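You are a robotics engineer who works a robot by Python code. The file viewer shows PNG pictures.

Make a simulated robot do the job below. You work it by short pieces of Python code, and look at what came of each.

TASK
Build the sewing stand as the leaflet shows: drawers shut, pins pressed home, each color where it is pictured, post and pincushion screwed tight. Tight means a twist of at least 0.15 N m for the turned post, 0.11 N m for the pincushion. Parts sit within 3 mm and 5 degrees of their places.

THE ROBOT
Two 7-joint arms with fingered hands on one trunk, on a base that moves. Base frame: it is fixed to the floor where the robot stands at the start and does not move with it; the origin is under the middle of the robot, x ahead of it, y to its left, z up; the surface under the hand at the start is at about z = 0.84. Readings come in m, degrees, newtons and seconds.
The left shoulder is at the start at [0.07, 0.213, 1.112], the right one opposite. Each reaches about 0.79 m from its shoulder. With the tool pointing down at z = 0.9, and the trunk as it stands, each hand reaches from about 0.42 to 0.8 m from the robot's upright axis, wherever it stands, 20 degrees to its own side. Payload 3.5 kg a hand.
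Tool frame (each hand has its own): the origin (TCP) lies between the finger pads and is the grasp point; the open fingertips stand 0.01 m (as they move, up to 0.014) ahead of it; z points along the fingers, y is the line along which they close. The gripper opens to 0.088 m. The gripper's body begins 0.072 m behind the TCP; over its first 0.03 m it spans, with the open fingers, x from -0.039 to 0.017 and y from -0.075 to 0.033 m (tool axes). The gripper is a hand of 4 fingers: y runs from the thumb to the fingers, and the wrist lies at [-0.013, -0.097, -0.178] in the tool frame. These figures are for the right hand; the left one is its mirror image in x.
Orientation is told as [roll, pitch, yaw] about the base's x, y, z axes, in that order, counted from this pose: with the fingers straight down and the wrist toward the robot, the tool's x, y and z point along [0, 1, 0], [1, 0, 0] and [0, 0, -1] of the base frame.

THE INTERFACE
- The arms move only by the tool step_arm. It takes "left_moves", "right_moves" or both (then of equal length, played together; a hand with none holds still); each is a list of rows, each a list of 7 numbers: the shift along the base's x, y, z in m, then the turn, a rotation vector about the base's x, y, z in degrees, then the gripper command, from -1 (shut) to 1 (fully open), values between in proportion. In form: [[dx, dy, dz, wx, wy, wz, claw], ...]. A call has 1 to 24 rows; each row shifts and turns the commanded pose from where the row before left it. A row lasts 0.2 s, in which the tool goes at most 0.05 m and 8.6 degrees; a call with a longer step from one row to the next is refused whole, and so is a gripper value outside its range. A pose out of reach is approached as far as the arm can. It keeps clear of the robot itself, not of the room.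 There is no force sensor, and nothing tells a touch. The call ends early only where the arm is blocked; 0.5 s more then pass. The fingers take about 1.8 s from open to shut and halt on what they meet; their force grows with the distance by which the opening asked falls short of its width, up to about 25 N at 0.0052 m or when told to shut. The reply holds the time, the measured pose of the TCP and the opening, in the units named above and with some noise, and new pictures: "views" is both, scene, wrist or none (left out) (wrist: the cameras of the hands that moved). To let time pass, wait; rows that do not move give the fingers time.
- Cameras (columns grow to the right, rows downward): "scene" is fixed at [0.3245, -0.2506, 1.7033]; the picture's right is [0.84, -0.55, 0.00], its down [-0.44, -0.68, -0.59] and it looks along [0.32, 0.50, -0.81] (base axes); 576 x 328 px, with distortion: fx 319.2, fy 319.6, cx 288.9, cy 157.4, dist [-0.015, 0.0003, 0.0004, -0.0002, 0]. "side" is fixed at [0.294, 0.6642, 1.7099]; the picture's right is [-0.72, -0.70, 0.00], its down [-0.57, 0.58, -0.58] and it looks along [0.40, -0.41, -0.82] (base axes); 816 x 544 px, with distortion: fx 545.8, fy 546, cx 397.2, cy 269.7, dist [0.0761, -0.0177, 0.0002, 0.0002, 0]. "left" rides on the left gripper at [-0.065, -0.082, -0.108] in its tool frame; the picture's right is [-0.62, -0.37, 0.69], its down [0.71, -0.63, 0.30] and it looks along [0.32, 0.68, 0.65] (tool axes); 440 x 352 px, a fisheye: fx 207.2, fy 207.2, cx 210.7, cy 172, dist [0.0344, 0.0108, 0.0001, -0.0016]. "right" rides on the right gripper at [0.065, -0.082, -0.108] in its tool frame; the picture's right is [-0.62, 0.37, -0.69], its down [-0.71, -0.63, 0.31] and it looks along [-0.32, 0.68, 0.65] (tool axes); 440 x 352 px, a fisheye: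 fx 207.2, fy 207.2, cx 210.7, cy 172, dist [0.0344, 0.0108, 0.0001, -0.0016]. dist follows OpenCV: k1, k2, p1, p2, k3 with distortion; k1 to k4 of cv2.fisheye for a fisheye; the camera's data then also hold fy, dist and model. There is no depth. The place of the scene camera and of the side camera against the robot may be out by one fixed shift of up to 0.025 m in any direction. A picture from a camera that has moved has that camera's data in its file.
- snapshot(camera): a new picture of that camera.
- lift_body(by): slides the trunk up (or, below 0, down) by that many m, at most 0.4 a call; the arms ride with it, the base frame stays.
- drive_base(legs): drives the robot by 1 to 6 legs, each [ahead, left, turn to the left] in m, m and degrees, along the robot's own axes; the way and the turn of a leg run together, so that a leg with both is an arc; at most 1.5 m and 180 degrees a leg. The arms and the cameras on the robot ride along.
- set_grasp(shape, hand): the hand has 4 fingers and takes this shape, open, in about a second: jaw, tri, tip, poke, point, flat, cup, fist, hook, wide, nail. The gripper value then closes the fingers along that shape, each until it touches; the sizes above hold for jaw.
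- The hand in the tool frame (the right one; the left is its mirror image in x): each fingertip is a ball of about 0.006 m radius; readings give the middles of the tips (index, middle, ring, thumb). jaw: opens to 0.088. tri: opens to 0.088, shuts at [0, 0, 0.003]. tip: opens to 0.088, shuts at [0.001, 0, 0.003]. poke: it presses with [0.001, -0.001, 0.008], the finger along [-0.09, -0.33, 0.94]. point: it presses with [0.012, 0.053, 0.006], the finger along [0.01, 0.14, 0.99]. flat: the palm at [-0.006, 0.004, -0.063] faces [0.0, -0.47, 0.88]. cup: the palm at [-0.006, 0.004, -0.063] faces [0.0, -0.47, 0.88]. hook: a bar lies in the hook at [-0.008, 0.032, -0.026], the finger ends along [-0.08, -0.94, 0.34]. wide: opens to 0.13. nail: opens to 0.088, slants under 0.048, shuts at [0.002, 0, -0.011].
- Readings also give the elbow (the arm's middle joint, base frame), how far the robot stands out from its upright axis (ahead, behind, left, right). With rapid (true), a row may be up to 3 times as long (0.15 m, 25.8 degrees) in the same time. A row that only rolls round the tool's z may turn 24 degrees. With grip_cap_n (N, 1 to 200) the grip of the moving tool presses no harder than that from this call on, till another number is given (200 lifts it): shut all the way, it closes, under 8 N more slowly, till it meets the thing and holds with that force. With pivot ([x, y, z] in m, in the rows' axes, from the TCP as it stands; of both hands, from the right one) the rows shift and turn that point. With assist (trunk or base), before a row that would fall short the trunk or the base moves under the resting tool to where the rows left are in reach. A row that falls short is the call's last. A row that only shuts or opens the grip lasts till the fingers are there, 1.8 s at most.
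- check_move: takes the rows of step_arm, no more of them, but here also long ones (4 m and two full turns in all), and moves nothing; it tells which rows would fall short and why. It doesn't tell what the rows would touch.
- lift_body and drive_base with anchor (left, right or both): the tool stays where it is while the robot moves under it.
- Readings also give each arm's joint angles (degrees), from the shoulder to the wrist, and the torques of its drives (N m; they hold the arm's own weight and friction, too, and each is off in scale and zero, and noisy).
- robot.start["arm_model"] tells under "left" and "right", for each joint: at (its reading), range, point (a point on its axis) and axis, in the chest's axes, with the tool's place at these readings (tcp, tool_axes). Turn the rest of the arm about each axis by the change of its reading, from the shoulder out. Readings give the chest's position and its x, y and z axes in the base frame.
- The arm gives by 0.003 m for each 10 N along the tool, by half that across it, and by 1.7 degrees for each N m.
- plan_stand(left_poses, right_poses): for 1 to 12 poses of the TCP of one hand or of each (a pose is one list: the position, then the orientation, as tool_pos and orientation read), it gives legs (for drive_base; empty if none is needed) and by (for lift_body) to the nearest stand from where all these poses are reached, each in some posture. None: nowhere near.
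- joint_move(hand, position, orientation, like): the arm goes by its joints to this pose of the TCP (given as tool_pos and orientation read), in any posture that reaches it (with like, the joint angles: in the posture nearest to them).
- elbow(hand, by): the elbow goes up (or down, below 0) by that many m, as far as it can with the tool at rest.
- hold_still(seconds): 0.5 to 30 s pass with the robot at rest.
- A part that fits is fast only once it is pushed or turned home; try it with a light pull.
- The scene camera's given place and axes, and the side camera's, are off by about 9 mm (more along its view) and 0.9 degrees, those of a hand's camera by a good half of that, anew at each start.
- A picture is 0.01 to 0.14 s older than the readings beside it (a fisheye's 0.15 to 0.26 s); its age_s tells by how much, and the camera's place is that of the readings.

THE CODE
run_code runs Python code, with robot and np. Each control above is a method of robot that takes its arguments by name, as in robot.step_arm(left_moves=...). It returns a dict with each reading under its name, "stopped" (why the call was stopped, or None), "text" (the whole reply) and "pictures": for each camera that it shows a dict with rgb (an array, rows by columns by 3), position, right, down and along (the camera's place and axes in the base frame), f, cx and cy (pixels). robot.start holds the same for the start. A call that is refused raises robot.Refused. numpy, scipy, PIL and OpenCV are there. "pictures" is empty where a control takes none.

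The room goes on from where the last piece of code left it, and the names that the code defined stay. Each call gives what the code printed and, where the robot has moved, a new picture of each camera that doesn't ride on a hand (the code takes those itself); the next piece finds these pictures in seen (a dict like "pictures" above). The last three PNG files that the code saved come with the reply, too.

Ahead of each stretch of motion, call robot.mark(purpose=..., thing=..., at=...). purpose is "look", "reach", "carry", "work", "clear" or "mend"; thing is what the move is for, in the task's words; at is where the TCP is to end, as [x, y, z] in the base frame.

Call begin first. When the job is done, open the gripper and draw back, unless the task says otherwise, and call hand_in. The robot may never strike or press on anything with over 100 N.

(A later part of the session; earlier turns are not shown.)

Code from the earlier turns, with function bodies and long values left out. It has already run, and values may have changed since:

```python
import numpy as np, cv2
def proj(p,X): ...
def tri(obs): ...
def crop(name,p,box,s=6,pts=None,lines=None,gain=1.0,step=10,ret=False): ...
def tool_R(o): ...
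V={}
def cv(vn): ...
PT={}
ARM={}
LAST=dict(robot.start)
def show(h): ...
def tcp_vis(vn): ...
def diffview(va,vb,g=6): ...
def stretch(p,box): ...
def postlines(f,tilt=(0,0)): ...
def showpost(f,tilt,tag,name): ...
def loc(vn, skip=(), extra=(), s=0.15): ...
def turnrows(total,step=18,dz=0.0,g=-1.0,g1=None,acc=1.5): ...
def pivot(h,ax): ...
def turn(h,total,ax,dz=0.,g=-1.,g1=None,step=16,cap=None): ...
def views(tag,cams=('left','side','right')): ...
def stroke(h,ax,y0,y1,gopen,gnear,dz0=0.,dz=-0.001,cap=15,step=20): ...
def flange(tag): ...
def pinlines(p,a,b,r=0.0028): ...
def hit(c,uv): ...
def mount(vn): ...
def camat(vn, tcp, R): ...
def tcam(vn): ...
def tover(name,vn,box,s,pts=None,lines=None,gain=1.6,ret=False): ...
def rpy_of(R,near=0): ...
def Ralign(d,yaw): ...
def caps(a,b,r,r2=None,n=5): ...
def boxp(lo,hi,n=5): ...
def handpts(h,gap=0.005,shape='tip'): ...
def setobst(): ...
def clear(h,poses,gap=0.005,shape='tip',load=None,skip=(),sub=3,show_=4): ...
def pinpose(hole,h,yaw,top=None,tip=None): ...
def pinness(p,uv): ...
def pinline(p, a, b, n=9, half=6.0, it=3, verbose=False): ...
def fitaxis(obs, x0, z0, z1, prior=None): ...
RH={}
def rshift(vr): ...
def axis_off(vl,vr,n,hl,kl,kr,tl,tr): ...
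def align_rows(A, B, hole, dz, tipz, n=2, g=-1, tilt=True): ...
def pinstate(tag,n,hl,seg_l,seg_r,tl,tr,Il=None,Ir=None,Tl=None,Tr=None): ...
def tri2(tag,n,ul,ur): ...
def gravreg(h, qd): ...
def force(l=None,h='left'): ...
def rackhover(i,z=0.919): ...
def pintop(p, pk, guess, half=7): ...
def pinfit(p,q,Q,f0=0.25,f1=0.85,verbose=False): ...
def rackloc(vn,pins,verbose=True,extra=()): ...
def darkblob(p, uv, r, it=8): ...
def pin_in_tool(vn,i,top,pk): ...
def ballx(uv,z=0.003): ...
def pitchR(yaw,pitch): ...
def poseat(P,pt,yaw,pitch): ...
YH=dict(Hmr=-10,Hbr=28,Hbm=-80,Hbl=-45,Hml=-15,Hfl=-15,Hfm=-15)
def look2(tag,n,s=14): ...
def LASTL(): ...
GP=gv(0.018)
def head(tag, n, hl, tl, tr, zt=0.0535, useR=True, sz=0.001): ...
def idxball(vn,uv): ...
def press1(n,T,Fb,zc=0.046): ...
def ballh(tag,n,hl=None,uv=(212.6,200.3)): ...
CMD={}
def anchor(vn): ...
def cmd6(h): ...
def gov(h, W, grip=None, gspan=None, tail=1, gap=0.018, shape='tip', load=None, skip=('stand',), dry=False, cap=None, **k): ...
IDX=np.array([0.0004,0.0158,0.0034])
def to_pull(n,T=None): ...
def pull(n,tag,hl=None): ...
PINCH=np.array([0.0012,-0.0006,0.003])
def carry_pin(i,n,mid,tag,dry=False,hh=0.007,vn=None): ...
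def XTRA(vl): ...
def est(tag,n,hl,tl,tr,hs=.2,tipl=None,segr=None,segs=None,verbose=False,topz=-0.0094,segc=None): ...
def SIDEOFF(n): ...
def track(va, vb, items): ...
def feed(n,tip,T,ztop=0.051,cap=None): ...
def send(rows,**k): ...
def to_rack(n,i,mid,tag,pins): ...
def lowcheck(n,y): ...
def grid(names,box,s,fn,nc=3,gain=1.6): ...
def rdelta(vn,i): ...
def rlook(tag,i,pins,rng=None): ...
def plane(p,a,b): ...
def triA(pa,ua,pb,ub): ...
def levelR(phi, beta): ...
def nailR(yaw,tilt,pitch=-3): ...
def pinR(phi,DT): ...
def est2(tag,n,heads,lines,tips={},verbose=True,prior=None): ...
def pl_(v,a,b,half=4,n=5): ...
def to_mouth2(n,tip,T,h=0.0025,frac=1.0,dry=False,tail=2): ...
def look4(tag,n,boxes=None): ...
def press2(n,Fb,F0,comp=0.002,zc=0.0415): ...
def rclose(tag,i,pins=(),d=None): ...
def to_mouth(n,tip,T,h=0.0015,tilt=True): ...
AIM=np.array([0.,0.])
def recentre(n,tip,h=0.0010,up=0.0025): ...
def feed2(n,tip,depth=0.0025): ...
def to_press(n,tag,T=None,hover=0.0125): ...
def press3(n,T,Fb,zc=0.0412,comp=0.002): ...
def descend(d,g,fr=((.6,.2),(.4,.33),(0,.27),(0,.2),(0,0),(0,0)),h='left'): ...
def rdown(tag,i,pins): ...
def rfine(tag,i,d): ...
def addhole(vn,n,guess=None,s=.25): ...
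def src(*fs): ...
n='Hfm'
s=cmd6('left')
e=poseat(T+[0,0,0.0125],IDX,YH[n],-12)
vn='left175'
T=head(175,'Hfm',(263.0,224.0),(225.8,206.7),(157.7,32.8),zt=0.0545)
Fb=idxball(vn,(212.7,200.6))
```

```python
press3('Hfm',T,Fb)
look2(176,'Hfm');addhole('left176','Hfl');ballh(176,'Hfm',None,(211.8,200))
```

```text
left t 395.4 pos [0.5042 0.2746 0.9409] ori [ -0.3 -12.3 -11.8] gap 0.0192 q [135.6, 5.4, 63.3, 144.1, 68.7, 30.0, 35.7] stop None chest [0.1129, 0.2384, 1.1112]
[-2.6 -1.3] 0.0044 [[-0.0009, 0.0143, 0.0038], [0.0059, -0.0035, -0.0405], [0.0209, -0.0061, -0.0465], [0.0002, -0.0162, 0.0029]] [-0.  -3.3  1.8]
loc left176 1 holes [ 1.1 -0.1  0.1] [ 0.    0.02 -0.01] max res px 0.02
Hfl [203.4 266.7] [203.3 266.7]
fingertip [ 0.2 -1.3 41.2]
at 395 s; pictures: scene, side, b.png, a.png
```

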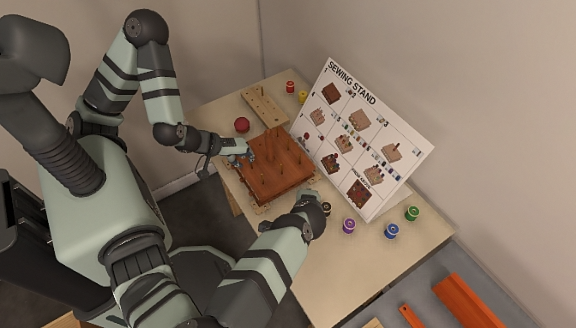

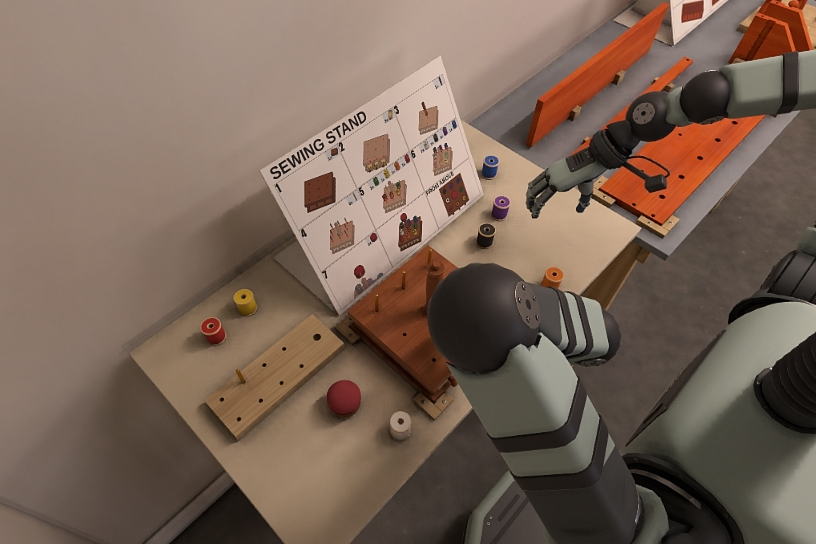

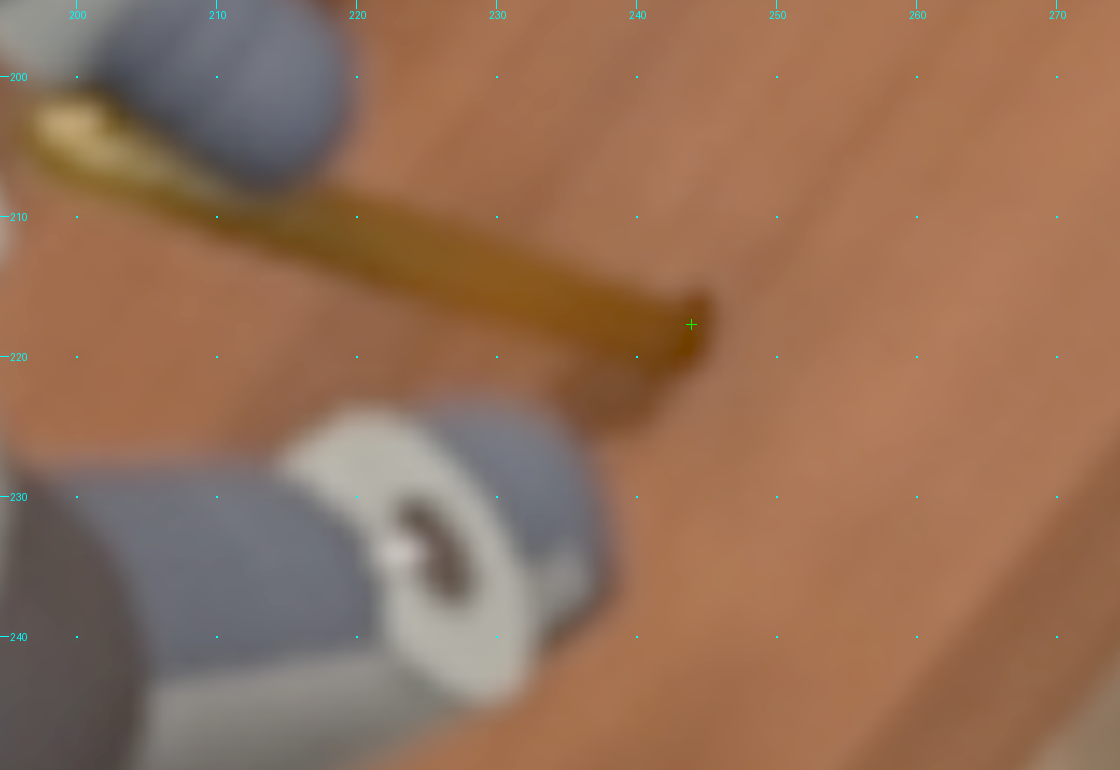

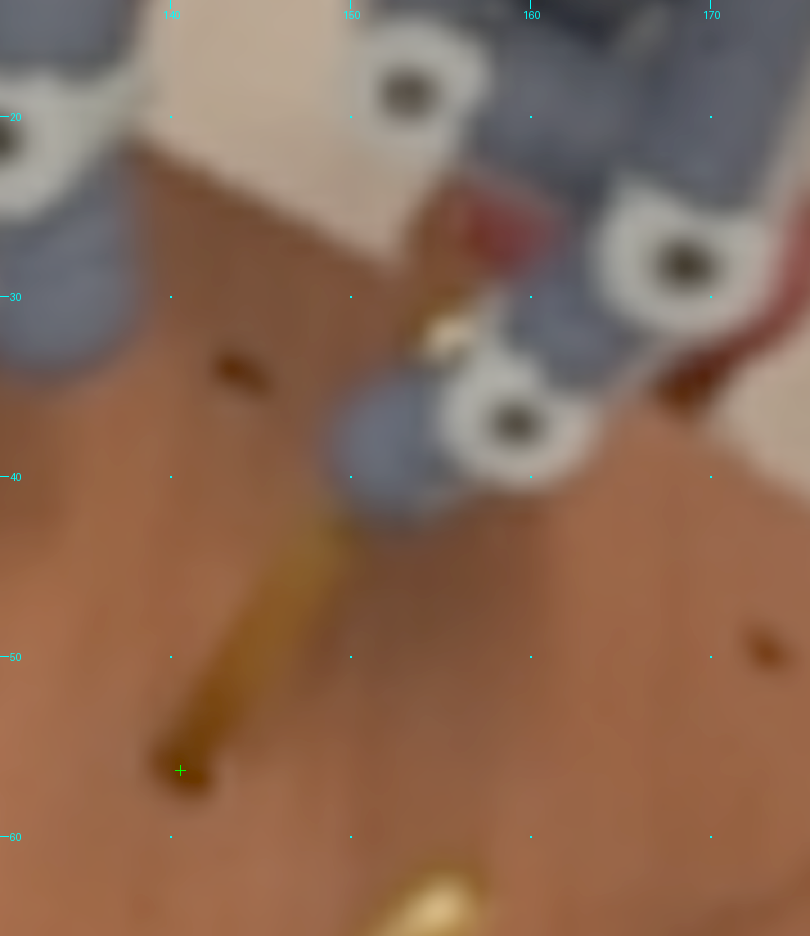

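```python
T=head(176,'Hfm',(243.3,218.2),(199.9,204.0),(155.6,32.6),zt=0.0535,sz=0.002)
Fb=idxball('left176',(212.3,200.3));print(((Fb-PT['Hfm'])*1000).round(1), cmd6('left').round(4), tcp_vis('left176').round(4))
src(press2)
crop('a.png',V['left176'],(150,160,290,280),8,gain=1.6)
```

```text
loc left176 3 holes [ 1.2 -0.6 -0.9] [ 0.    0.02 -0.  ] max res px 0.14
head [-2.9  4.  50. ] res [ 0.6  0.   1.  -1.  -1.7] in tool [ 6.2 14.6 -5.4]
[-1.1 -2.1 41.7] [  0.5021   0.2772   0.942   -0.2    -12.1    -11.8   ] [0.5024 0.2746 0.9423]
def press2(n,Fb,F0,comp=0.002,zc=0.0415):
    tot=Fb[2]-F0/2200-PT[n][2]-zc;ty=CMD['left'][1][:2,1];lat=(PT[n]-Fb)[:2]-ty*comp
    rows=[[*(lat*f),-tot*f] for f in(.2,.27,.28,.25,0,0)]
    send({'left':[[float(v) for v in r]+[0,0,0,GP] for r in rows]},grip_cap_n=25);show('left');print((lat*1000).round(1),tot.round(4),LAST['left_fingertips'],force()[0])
at 395 s; pictures: a.png
```

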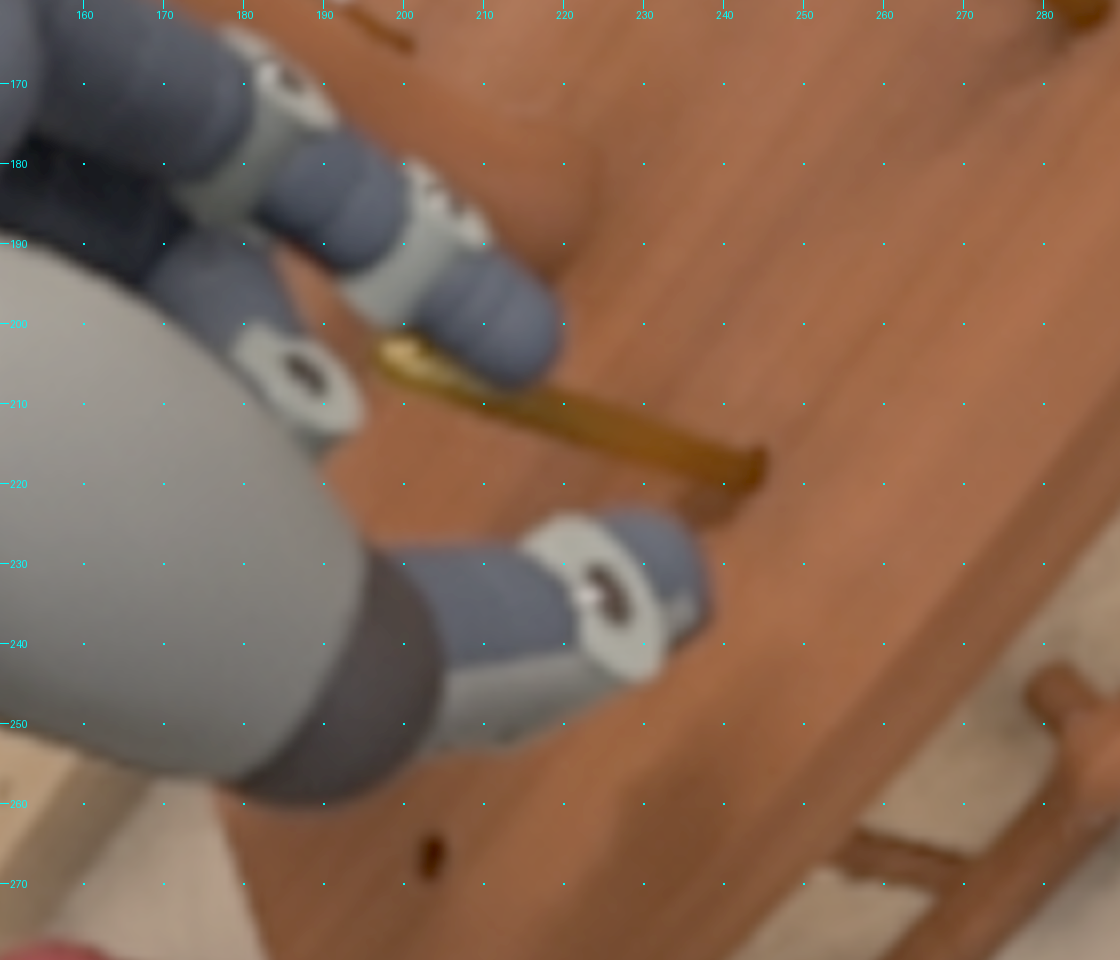

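```python
robot.mark(purpose='mend',thing='pin (finger slid off its head)',at=[0.503,0.279,0.965])
send({'left':[[0.0008,-0.002,0.004,0,0,0,GP],[0,0,0.009,0,0,0,GP],[0,0,0.007,0,0,0,GP],[-0.0012,0.0025,0.003,0,0,0,GP],[0,0,0,0,0,0,GP],[0,0,0,0,0,0,GP]]});show('left');print(force()[0])
look2(177,'Hfm');addhole('left177','Hfl')
crop('b.png',V['left177'],(195,185,275,245),14,gain=1.8,pts=proj(cv('left177'),PT['Hfm']))
```

```text
left t 397.0 pos [0.503  0.276  0.9642] ori [ -0.2 -12.  -11.9] gap 0.0177 q [134.0, 10.8, 70.7, 144.2, 74.2, 25.0, 32.3] stop None chest [0.1118, 0.239, 1.1124]
[-1.1  0.4  1.1]
loc left177 1 holes [ 1.9  0.4 -0.3] [-0.01  0.04 -0.02] max res px 0.03
Hfl [219.9 268.3] [219.8 268.2]
at 397 s; pictures: scene, side, a.png, b.png
```

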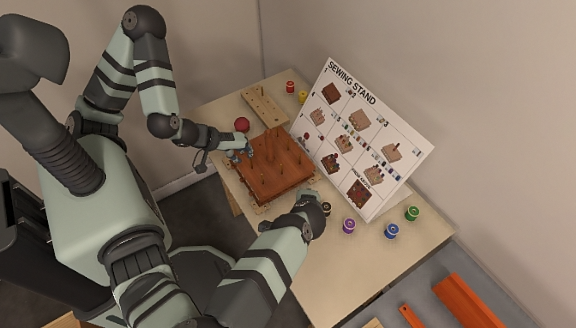

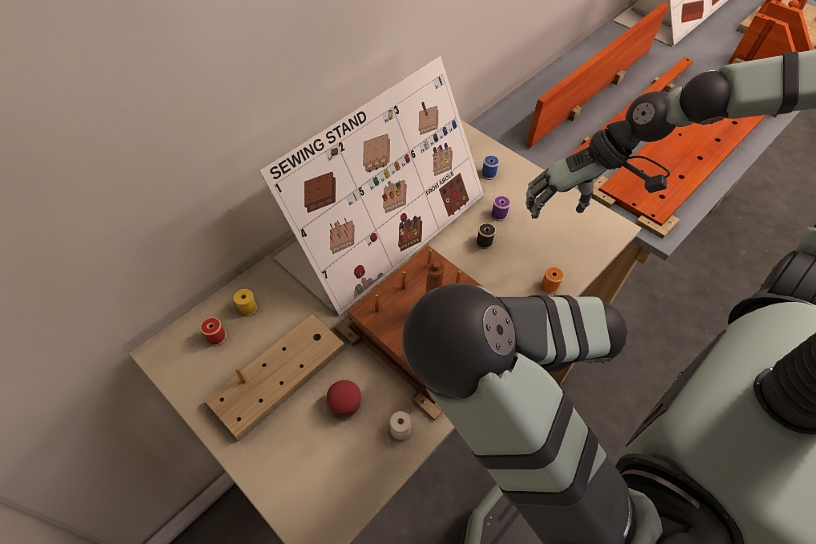

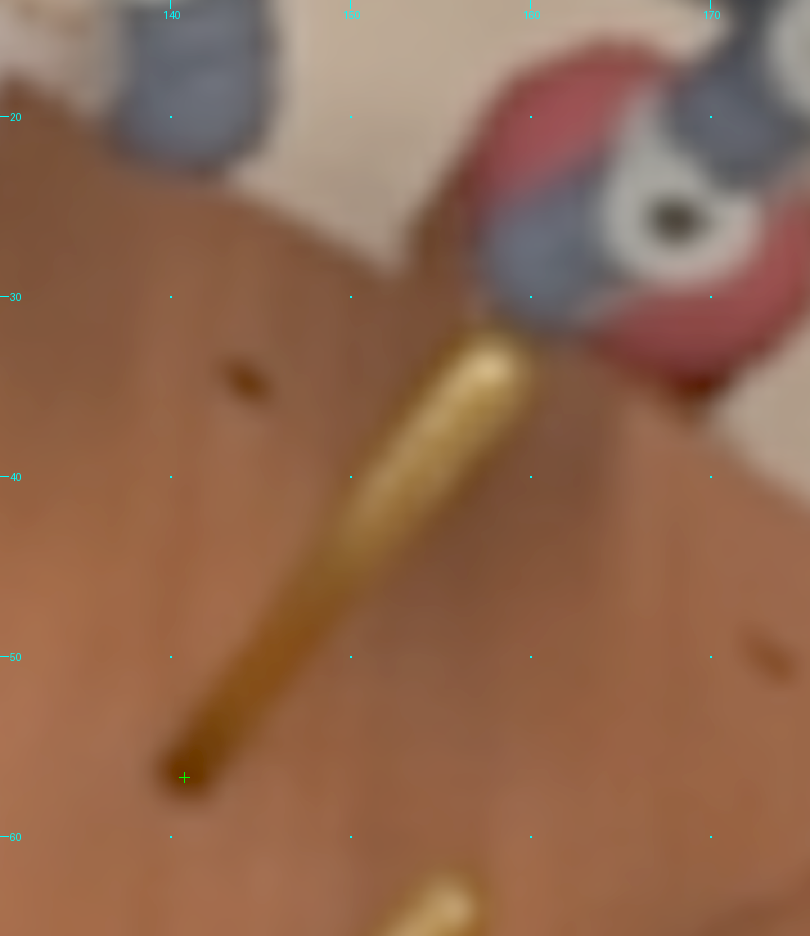

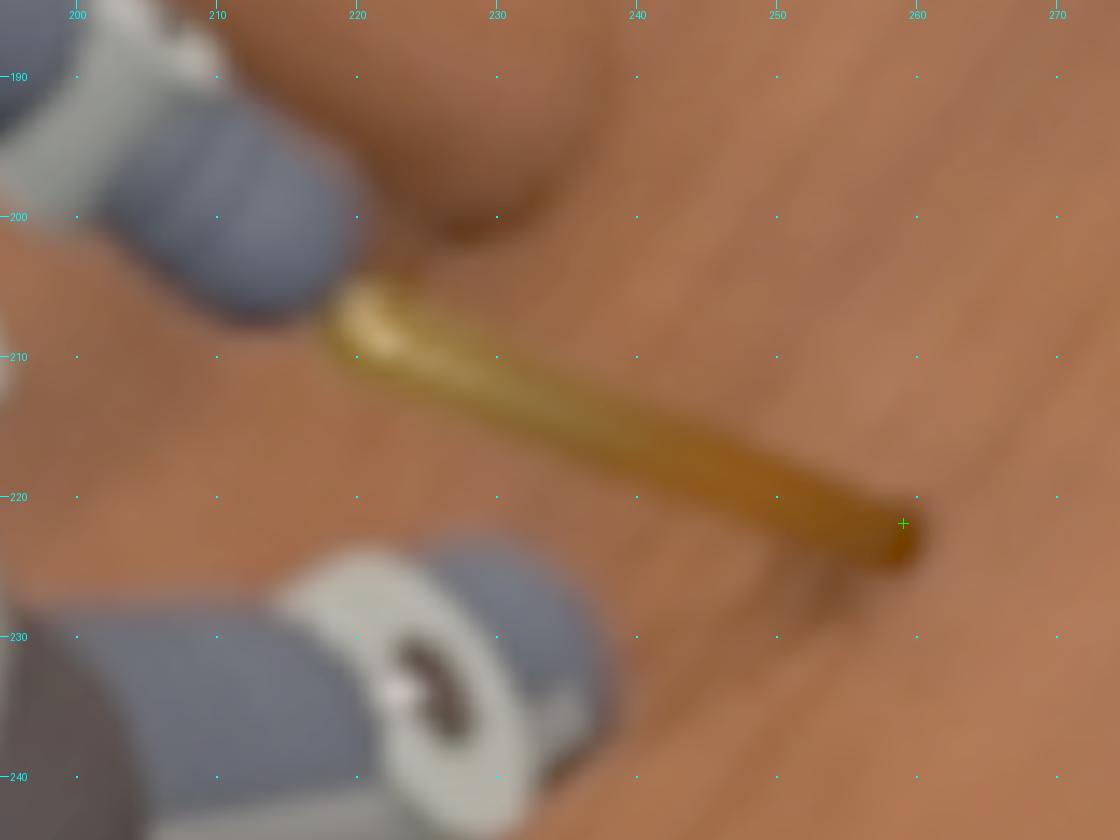

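```python
vn='left177'
T=head(177,'Hfm',(258.3,222.5),(221.3,207.7),(157.6,34.6),zt=0.052,sz=0.002)
anchor(vn);Fb=idxball(vn,(212.7,200.6));print(((Fb-PT['Hfm'])*1000).round(1),LAST['left_fingertips'])
```

```text
loc left177 3 holes [ 2.  -0.3 -1.5] [-0.01  0.04 -0.  ] max res px 0.21
head [ 0.3  2.5 49.4] res [ 0.2 -0.1  0.3 -0.4 -1.3] in tool [ 3.8 13.9 16.8]
[-1.7 -0.5 62.8] [[0.0, 0.0154, 0.0024], [0.0059, -0.0035, -0.0405], [0.0209, -0.0061, -0.0465], [0.0002, -0.0162, 0.0029]]
at 397 s; pictures: none, as the robot has not moved
```

```python
robot.mark(purpose='work',thing='pin (press home)',at=[0.504,0.279,0.955])
send({'left':[[0.0012,0.0026,0,0,0,0,GP],[0,0,-0.0055,0,0,0,GP],[0,0,0,0,0,0,GP],[0,0,0,0,0,0,GP]]},grip_cap_n=25);show('left');print(force()[0],LAST['left_fingertips'])
look2(178,'Hfm');addhole('left178','Hfl')
crop('b.png',V['left178'],(195,185,275,245),14,gain=1.8,pts=proj(cv('left178'),PT['Hfm']))
```

```text
left t 398.1 pos [0.5049 0.2793 0.9599] ori [ -0.3 -12.1 -11.9] gap 0.0183 q [125.8, 13.1, 76.5, 144.3, 83.3, 26.6, 32.3] stop None chest [0.1117, 0.239, 1.1128]
[ 1.2 -1.   0.1] [[0.0, 0.0154, 0.0024], [0.0059, -0.0035, -0.0405], [0.0209, -0.0061, -0.0465], [0.0002, -0.0162, 0.0029]]
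loc left178 1 holes [ 2.1 -0.8  0.3] [ 0.02  0.04 -0.02] max res px 0.03
Hfl [218.3 266.9] [218.2 266.9]
at 398 s; pictures: scene, side, a.png, b.png
```

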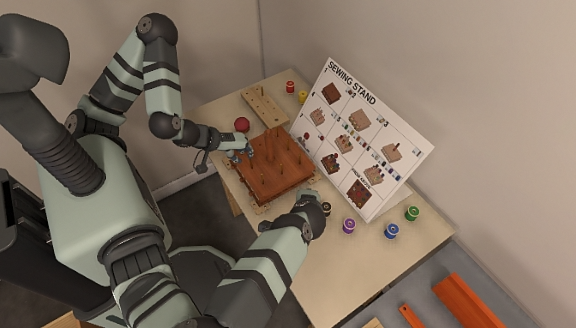

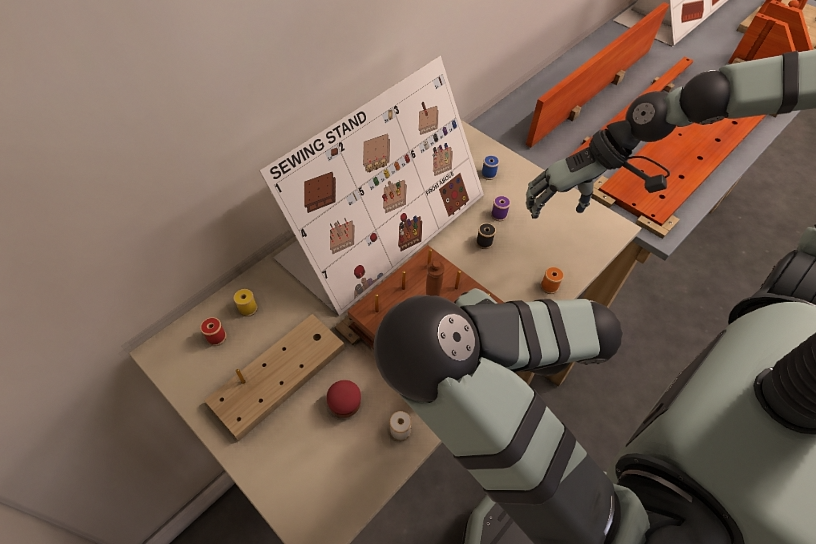

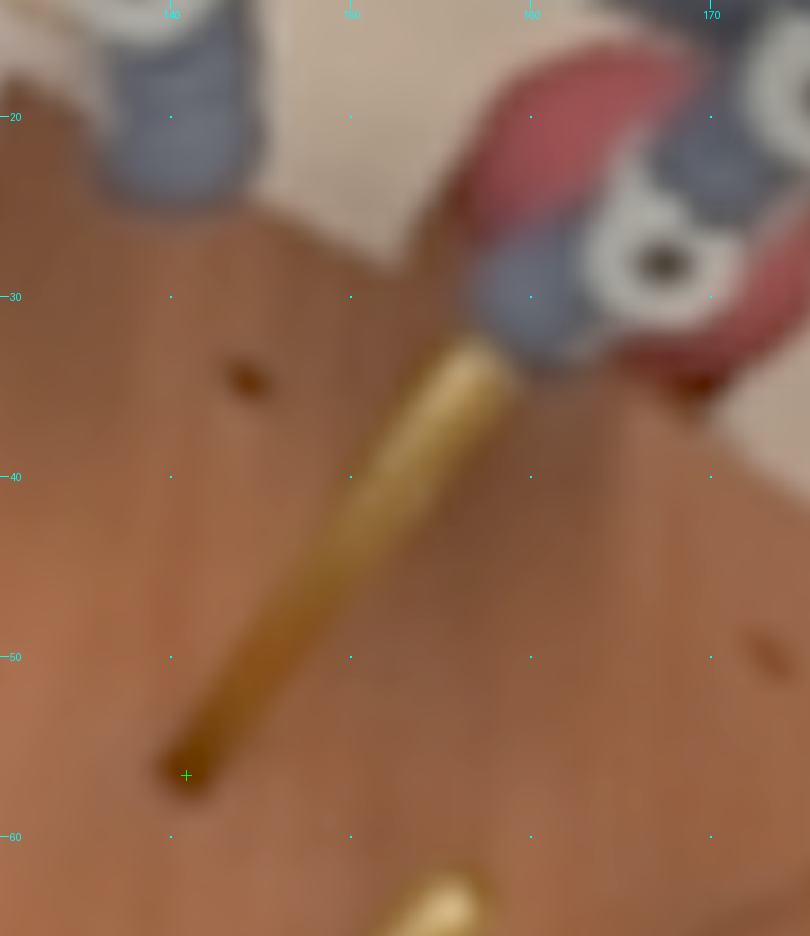

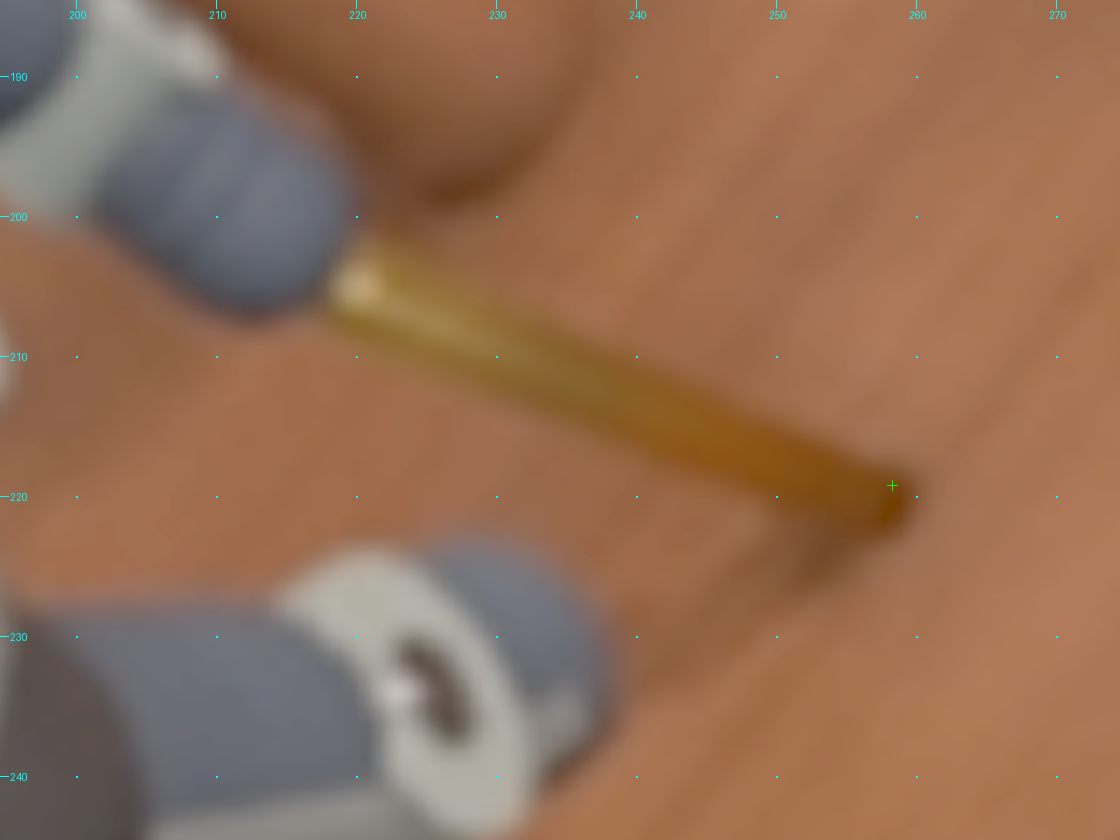

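```python
vn='left178'
T=head(178,'Hfm',(257.5,220.0),(219.8,204.4),(156.9,34.8),zt=0.050,sz=0.002)
anchor(vn);Fb=idxball(vn,(212.4,200.4));print(((Fb-PT['Hfm'])*1000).round(1),LAST['left_fingertips'])
pr=cv('right178');dr=proj(pr,PT['Hfm'])[0]-RH['Hfm']-rshift('right178')
print(((tri([(cv(vn),np.array([212.4,200.4])),(pr,np.array([160.4,29.6])+dr)])[0]-PT['Hfm'])*1000).round(1))
print(np.degrees(ARM['left']['range']).round() if 'range' in ARM['left'] else ARM['left'].keys())
```

```text
loc left178 3 holes [ 2.2 -1.7 -1.2] [ 0.02  0.04 -0.01] max res px 0.2
head [-0.   2.4 48.8] res [ 0.9  0.3  1.5 -0.9 -0.6] in tool [ 1.  13.9 12.4]
[-0.2  2.1 58. ] [[0.0, 0.0154, 0.0024], [0.0059, -0.0035, -0.0405], [0.0209, -0.0061, -0.0465], [0.0002, -0.0162, 0.0029]]
[-1.5  1.7 58.8]
dict_keys(['at', 'lo', 'hi', 'pt', 'ax', 'tcp', 'R'])
at 398 s; pictures: none, as the robot has not moved
```

```python
send({'left':[[-0.0003,0,-0.003,0,0,0,GP],[-0.0003,0,-0.003,0,0,0,GP],[-0.0003,0,-0.003,0,0,0,GP],[0,0,0,0,0,0,GP],[0,0,0,0,0,0,GP]]},grip_cap_n=25);show('left');print(force()[0],LAST['left_fingertips'])
look2(179,'Hfm');addhole('left179','Hfl');ballh(179,'Hfm',None,(212,200.2))
crop('b.png',V['left179'],(195,185,275,245),14,gain=1.8,pts=proj(cv('left179'),PT['Hfm']))
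```

```text
left t 399.1 pos [0.5048 0.2785 0.9547] ori [ -0.3 -12.6 -11.8] gap 0.0184 q [125.3, 11.7, 75.4, 144.2, 83.8, 28.1, 33.8] stop None chest [0.1118, 0.2403, 1.1115]
[ 0.4 -0.5 10.6] [[0.0, 0.0154, 0.0024], [0.0059, -0.0035, -0.0405], [0.0209, -0.0061, -0.0465], [0.0002, -0.0162, 0.0029]]
loc left179 1 holes [ 1.1  0.5 -0.3] [-0.02  0.02 -0.01] max res px 0.02
Hfl [214.6 267.5] [214.5 267.5]
fingertip [ 1.3  1.9 52.7]
at 399 s; pictures: scene, side, a.png, b.png
```

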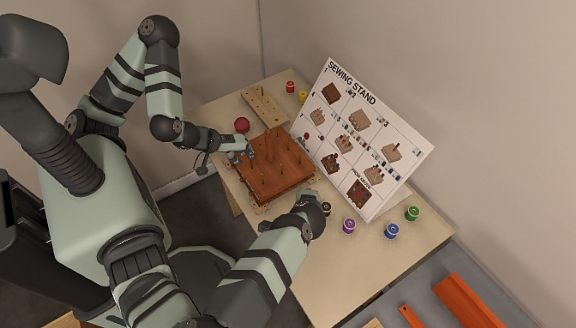

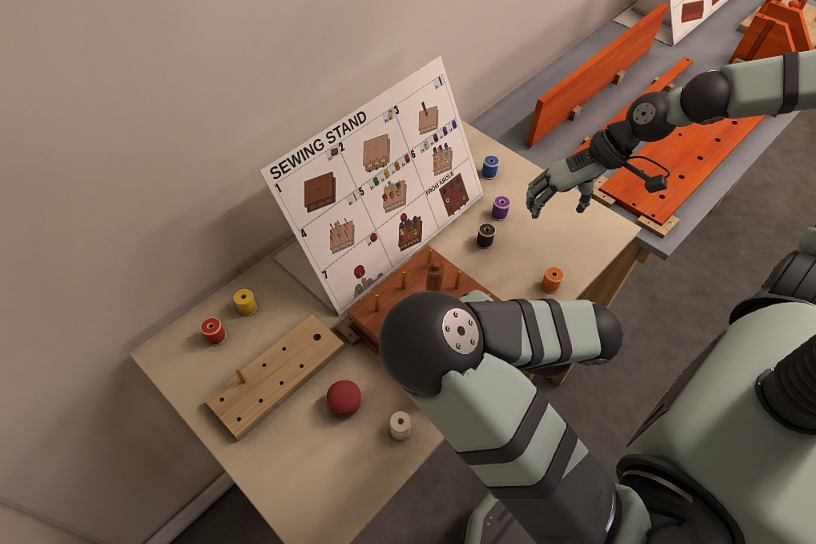

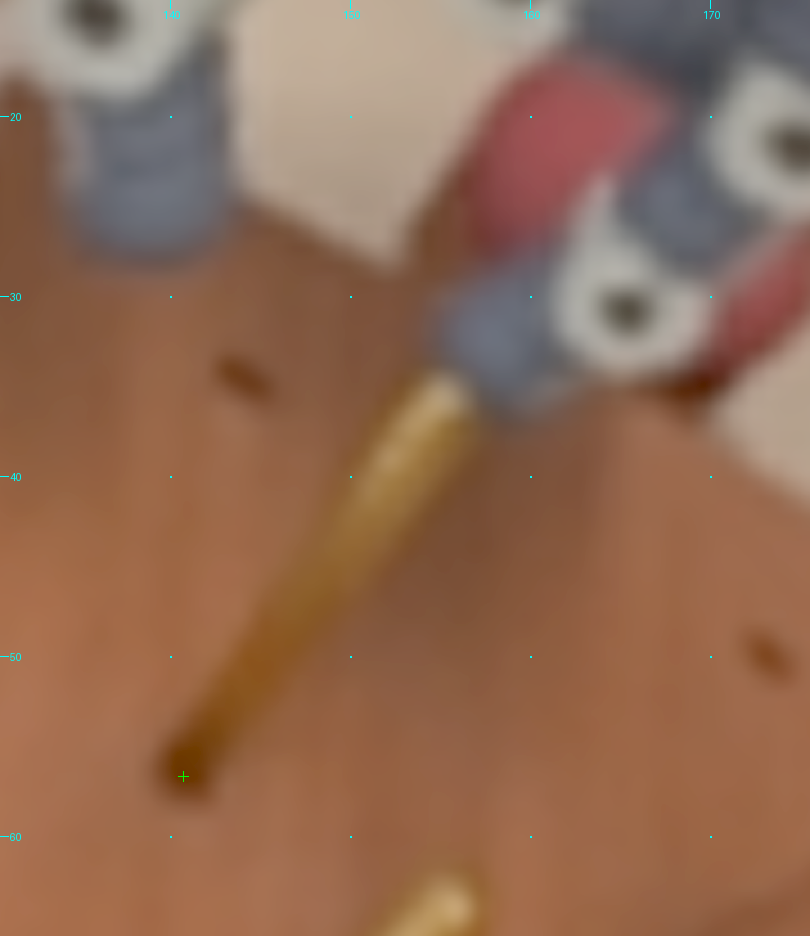

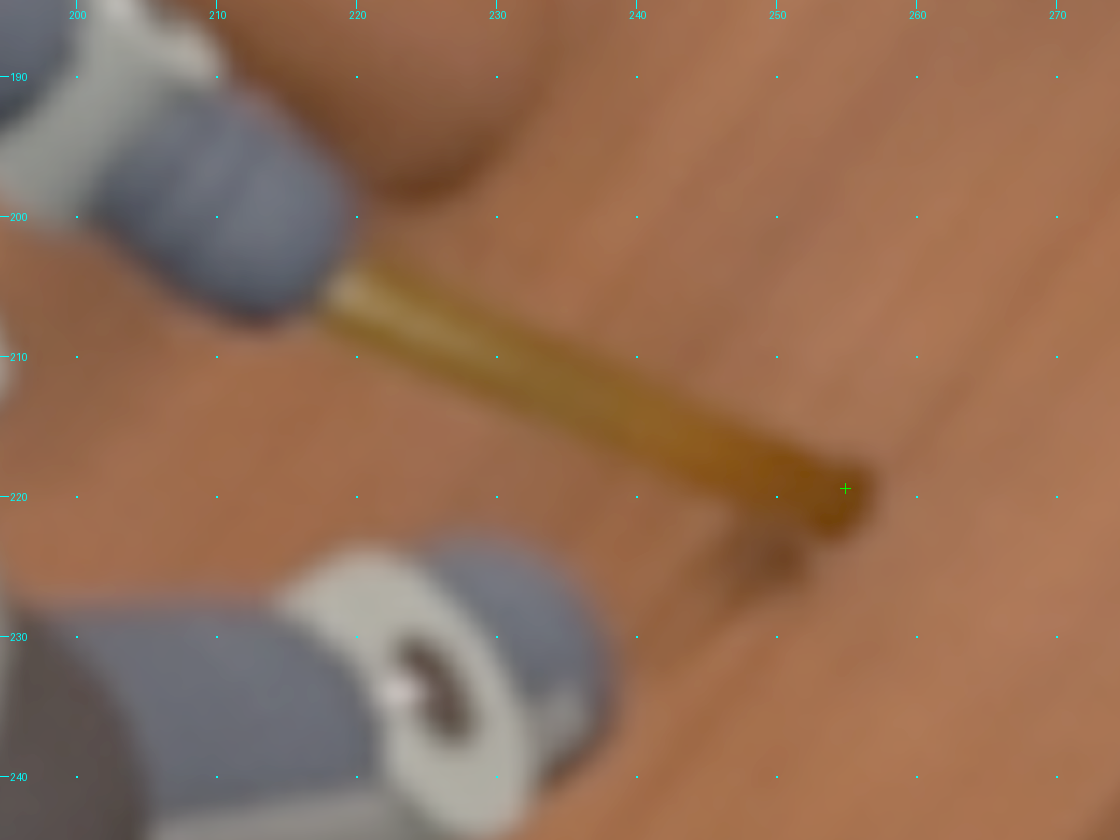

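```python
send({'left':[[-0.0004,-0.0005,-0.003,0,0,0,GP],[-0.0004,-0.0005,-0.003,0,0,0,GP],[0,0,0,0,0,0,GP],[0,0,0,0,0,0,GP]]},grip_cap_n=25);show('left');print(force()[0],LAST['left_fingertips'])
look2(180,'Hfm');addhole('left180','Hfl');ballh(180,'Hfm',(254.2,220.2),(212,200.2))
crop('b.png',V['left180'],(195,185,275,245),14,gain=1.8,pts=proj(cv('left180'),PT['Hfm']))
```

```text
left t 400.0 pos [0.5046 0.278  0.9544] ori [ -0.3 -13.3 -11.7] gap 0.0189 q [125.2, 11.0, 74.9, 144.4, 84.1, 29.0, 35.0] stop None chest [0.1104, 0.2396, 1.1104]
[ 1.1 -1.3 19.2] [[0.0, 0.0154, 0.0024], [0.0059, -0.0035, -0.0405], [0.0209, -0.0061, -0.0465], [0.0002, -0.0162, 0.0029]]
loc left180 1 holes [ 1.9  0.5 -0.3] [-0.02  0.04 -0.02] max res px 0.03
Hfl [213.1 267.7] [213.  267.7]
loc left180 3 holes [ 1.8  0.5 -0. ] [-0.03  0.03 -0.06] max res px 0.25
fingertip [ 0.8  1.  52.3]
at 400 s; pictures: scene, side, a.png, b.png
```

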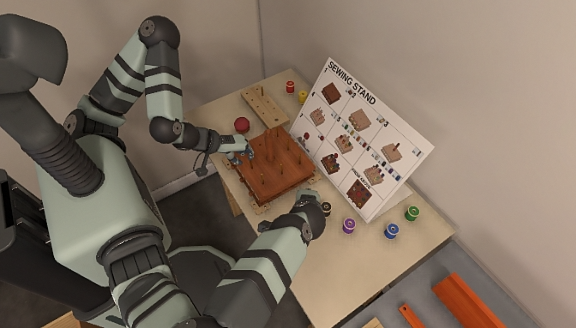

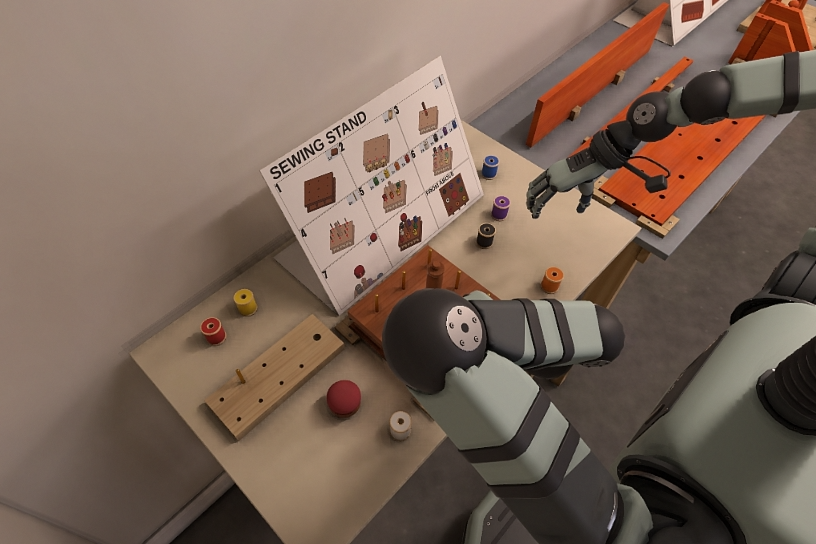

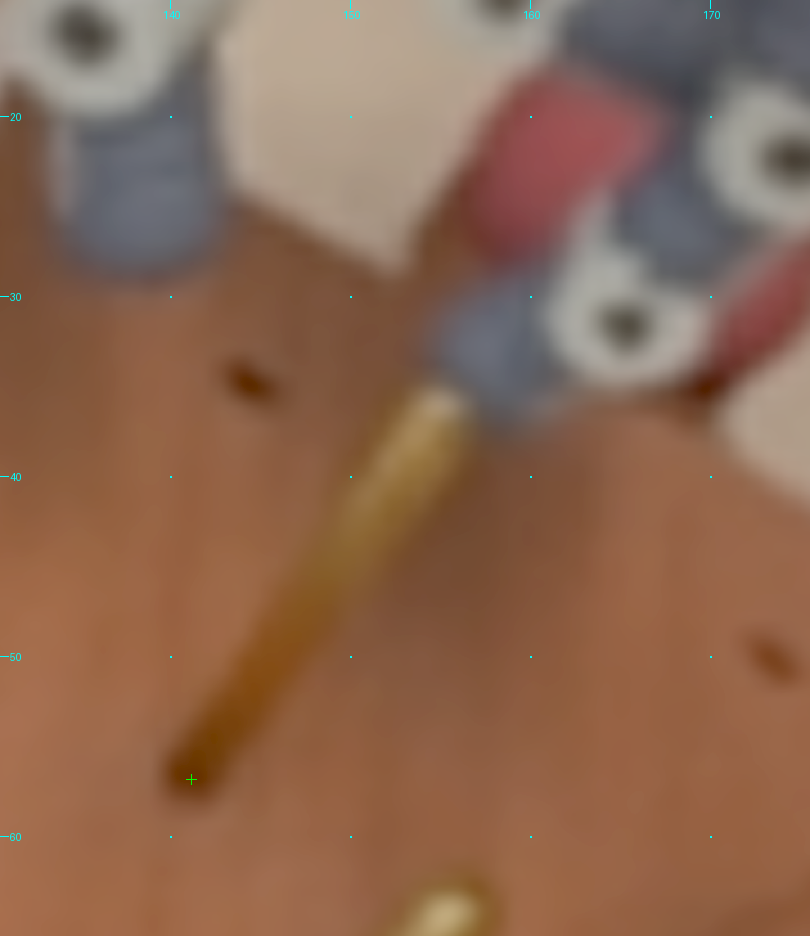

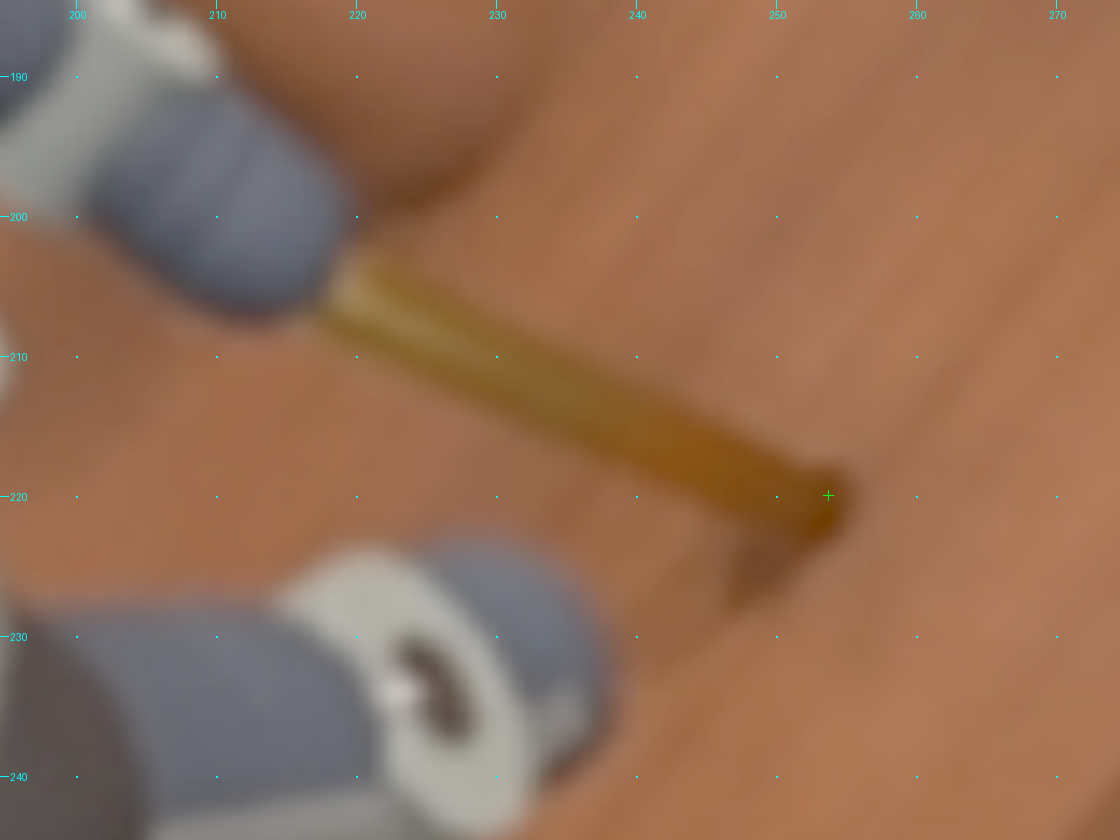

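```python
to_pull('Hfm',PT['Hfm']+[0.0002,0.0008,0.047]);look2(181,'Hfm')
crop('b.png',V['left181'],(195,185,275,245),14,gain=1.8,pts=proj(cv('left181'),[PT['Hfm'],PT['Hfm']+[0,0,0.047],tcp_vis('left181')+tool_R(V['left181']['ori'])@PINCH]))
vn='left181';print((tool_R(V[vn]['ori']).T@(PT['Hfm']+[0,0,0.037]-tcp_vis(vn))*1000).round(1))
```

```text
clear [('post', 12, 5.0, [0.0, 0.035, -0.033]), ('stud', 20, 5.0, [0.0, 0.035, -0.033]), ('Pfr', 52, 0.0, [0.0, 0.029, -0.01]), ('Pmr', 59, 7.0, [0.0, 0.032, -0.022])]
!!! left hand out of reach, approached as far as the arm can: row 1 (row 1: joint 4, 5 at its end (1 is at the shoulder); short by 0.005 m and 0.0 degrees)
left t 400.3 pos [0.5046 0.278  0.9544] ori [ -0.3 -13.3 -11.7] gap 0.0189 q [125.2, 11.0, 74.9, 144.4, 84.1, 29.1, 35.0] stop None chest [0.1104, 0.2396, 1.1103]
loc left181 1 holes [ 2.  0. -0.] [-0.    0.04 -0.02] max res px 0.03
[ 0.2 12.  18.1]
at 400 s; pictures: scene, side, a.png, b.png
```

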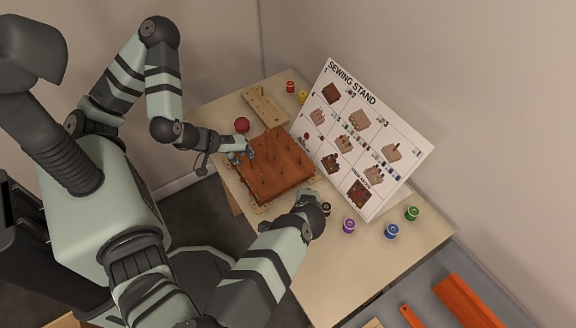

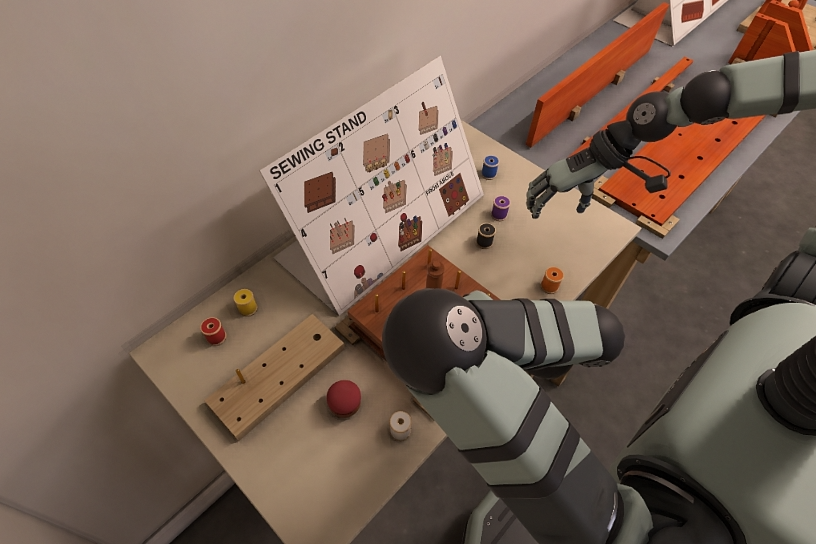

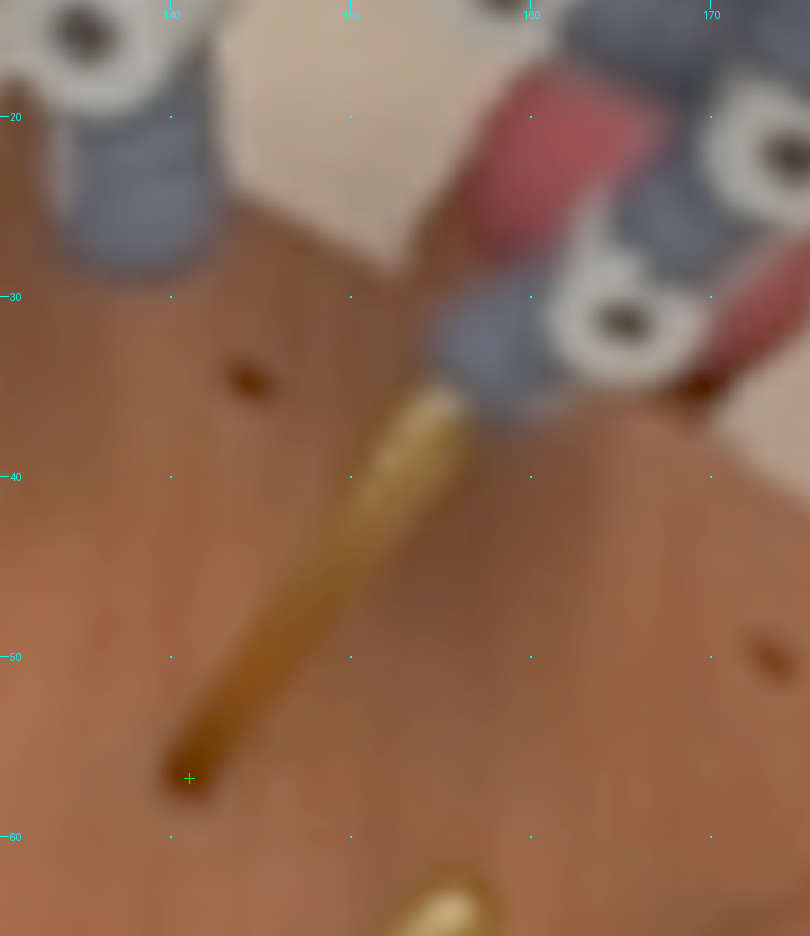

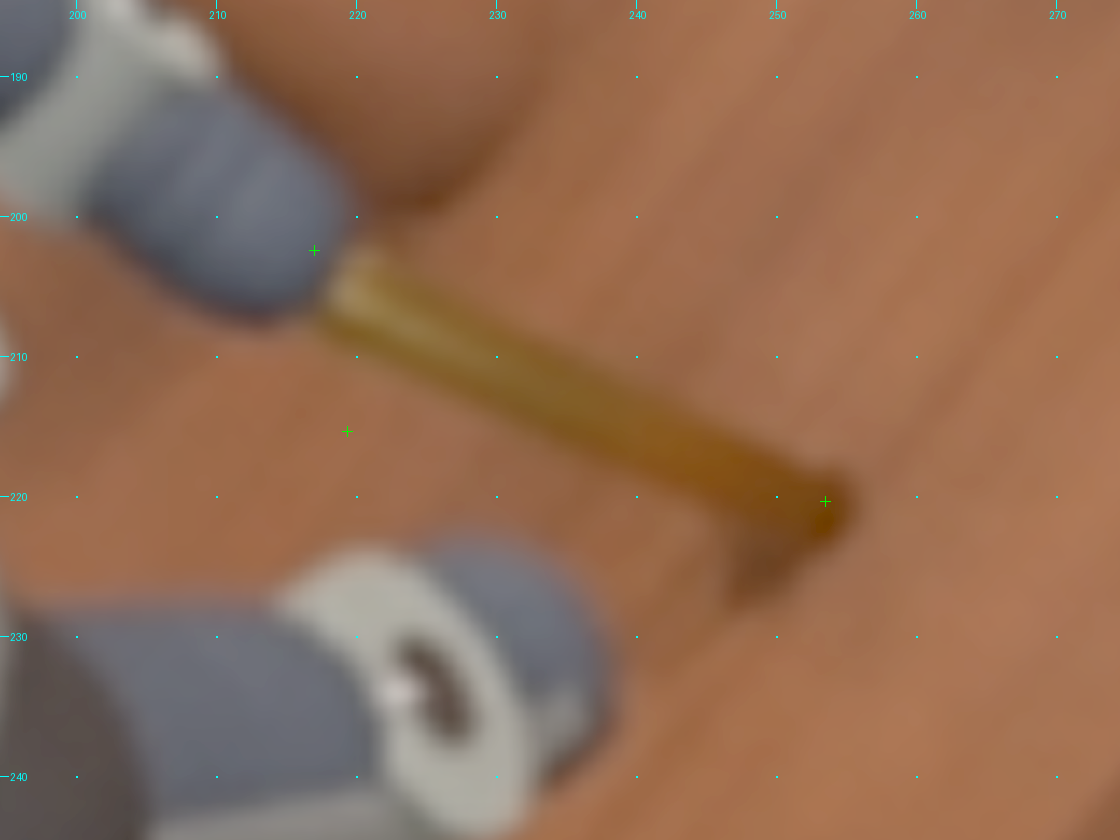

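```python
print(LAST['text'][:600])
anchor('left181');p,R=CMD['left'];CMD['left']=(p-[0,0,0.009],pitchR(-12,-12));s=cmd6('left')
Fb=s[:3]+tool_R(s[3:])@IDX
e=poseat(np.r_[PT['Hfm'][:2]+[0.001,0.001],PT['Hfm'][2]+0.066],IDX,-12,-6)
rows,poses=gov('left',[e],v=0.010,w=2.5,dry=True,tail=2);print(np.round(rows,4))
```

```text
time: 400.3
left_tool_pos: [0.5046, 0.278, 0.9544]
left_orientation: [-0.3, -13.3, -11.7]
left_finger_gap: 0.0189
left_shape: tip
left_fingertips: [[0.0, 0.0154, 0.0024], [0.0059, -0.0035, -0.0405], [0.0209, -0.0061, -0.0465], [0.0002, -0.0162, 0.0029]]
left_joint angles: [125.2, 11.0, 74.9, 144.4, 84.1, 29.1, 35.0]
left_joint torques: [2.66, -0.79, 0.09, 1.4, -1.11, -2.11, -0.13]
left_elbow: [0.4254, 0.481, 1.2774]
left hand out of reach, approached as far as the arm can: row 1 (row 1: joint 4, 5 at its end (1 is at the shoulder); short by 0.005 m and 0.0 degrees)
right_tool_pos: [0.5298, 0.0
clear [('post', 28, 5.0, [0.0, 0.035, -0.033]), ('stud', 35, 5.0, [0.0, 0.035, -0.033]), ('Pfr', 52, 0.0, [0.0, 0.029, -0.01]), ('Pmr', 73, 0.0, [0.0, 0.029, -0.01])]
5 every row is in reach
left fingertips at the last pose, as now bent (base frame): [[0.519, 0.276, 0.967], [0.499, 0.287, 1.008], [0.498, 0.302, 1.014], [0.489, 0.282, 0.963]]
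[[ 0.0001  0.0001  0.0021  0.104   0.4891 -0.     -0.5909]
 [ 0.0002  0.0002  0.0062  0.3119  1.4672  0.     -0.5909]
 [ 0.0002  0.0003  0.0083  0.4158  1.9563 -0.     -0.5909]
 [ 0.0002  0.0002  0.0062  0.3119  1.4672  0.     -0.5909]
 [ 0.0001  0.0001  0.0021  0.104   0.4891  0.     -0.5909]]
at 400 s; pictures: scene, side
```

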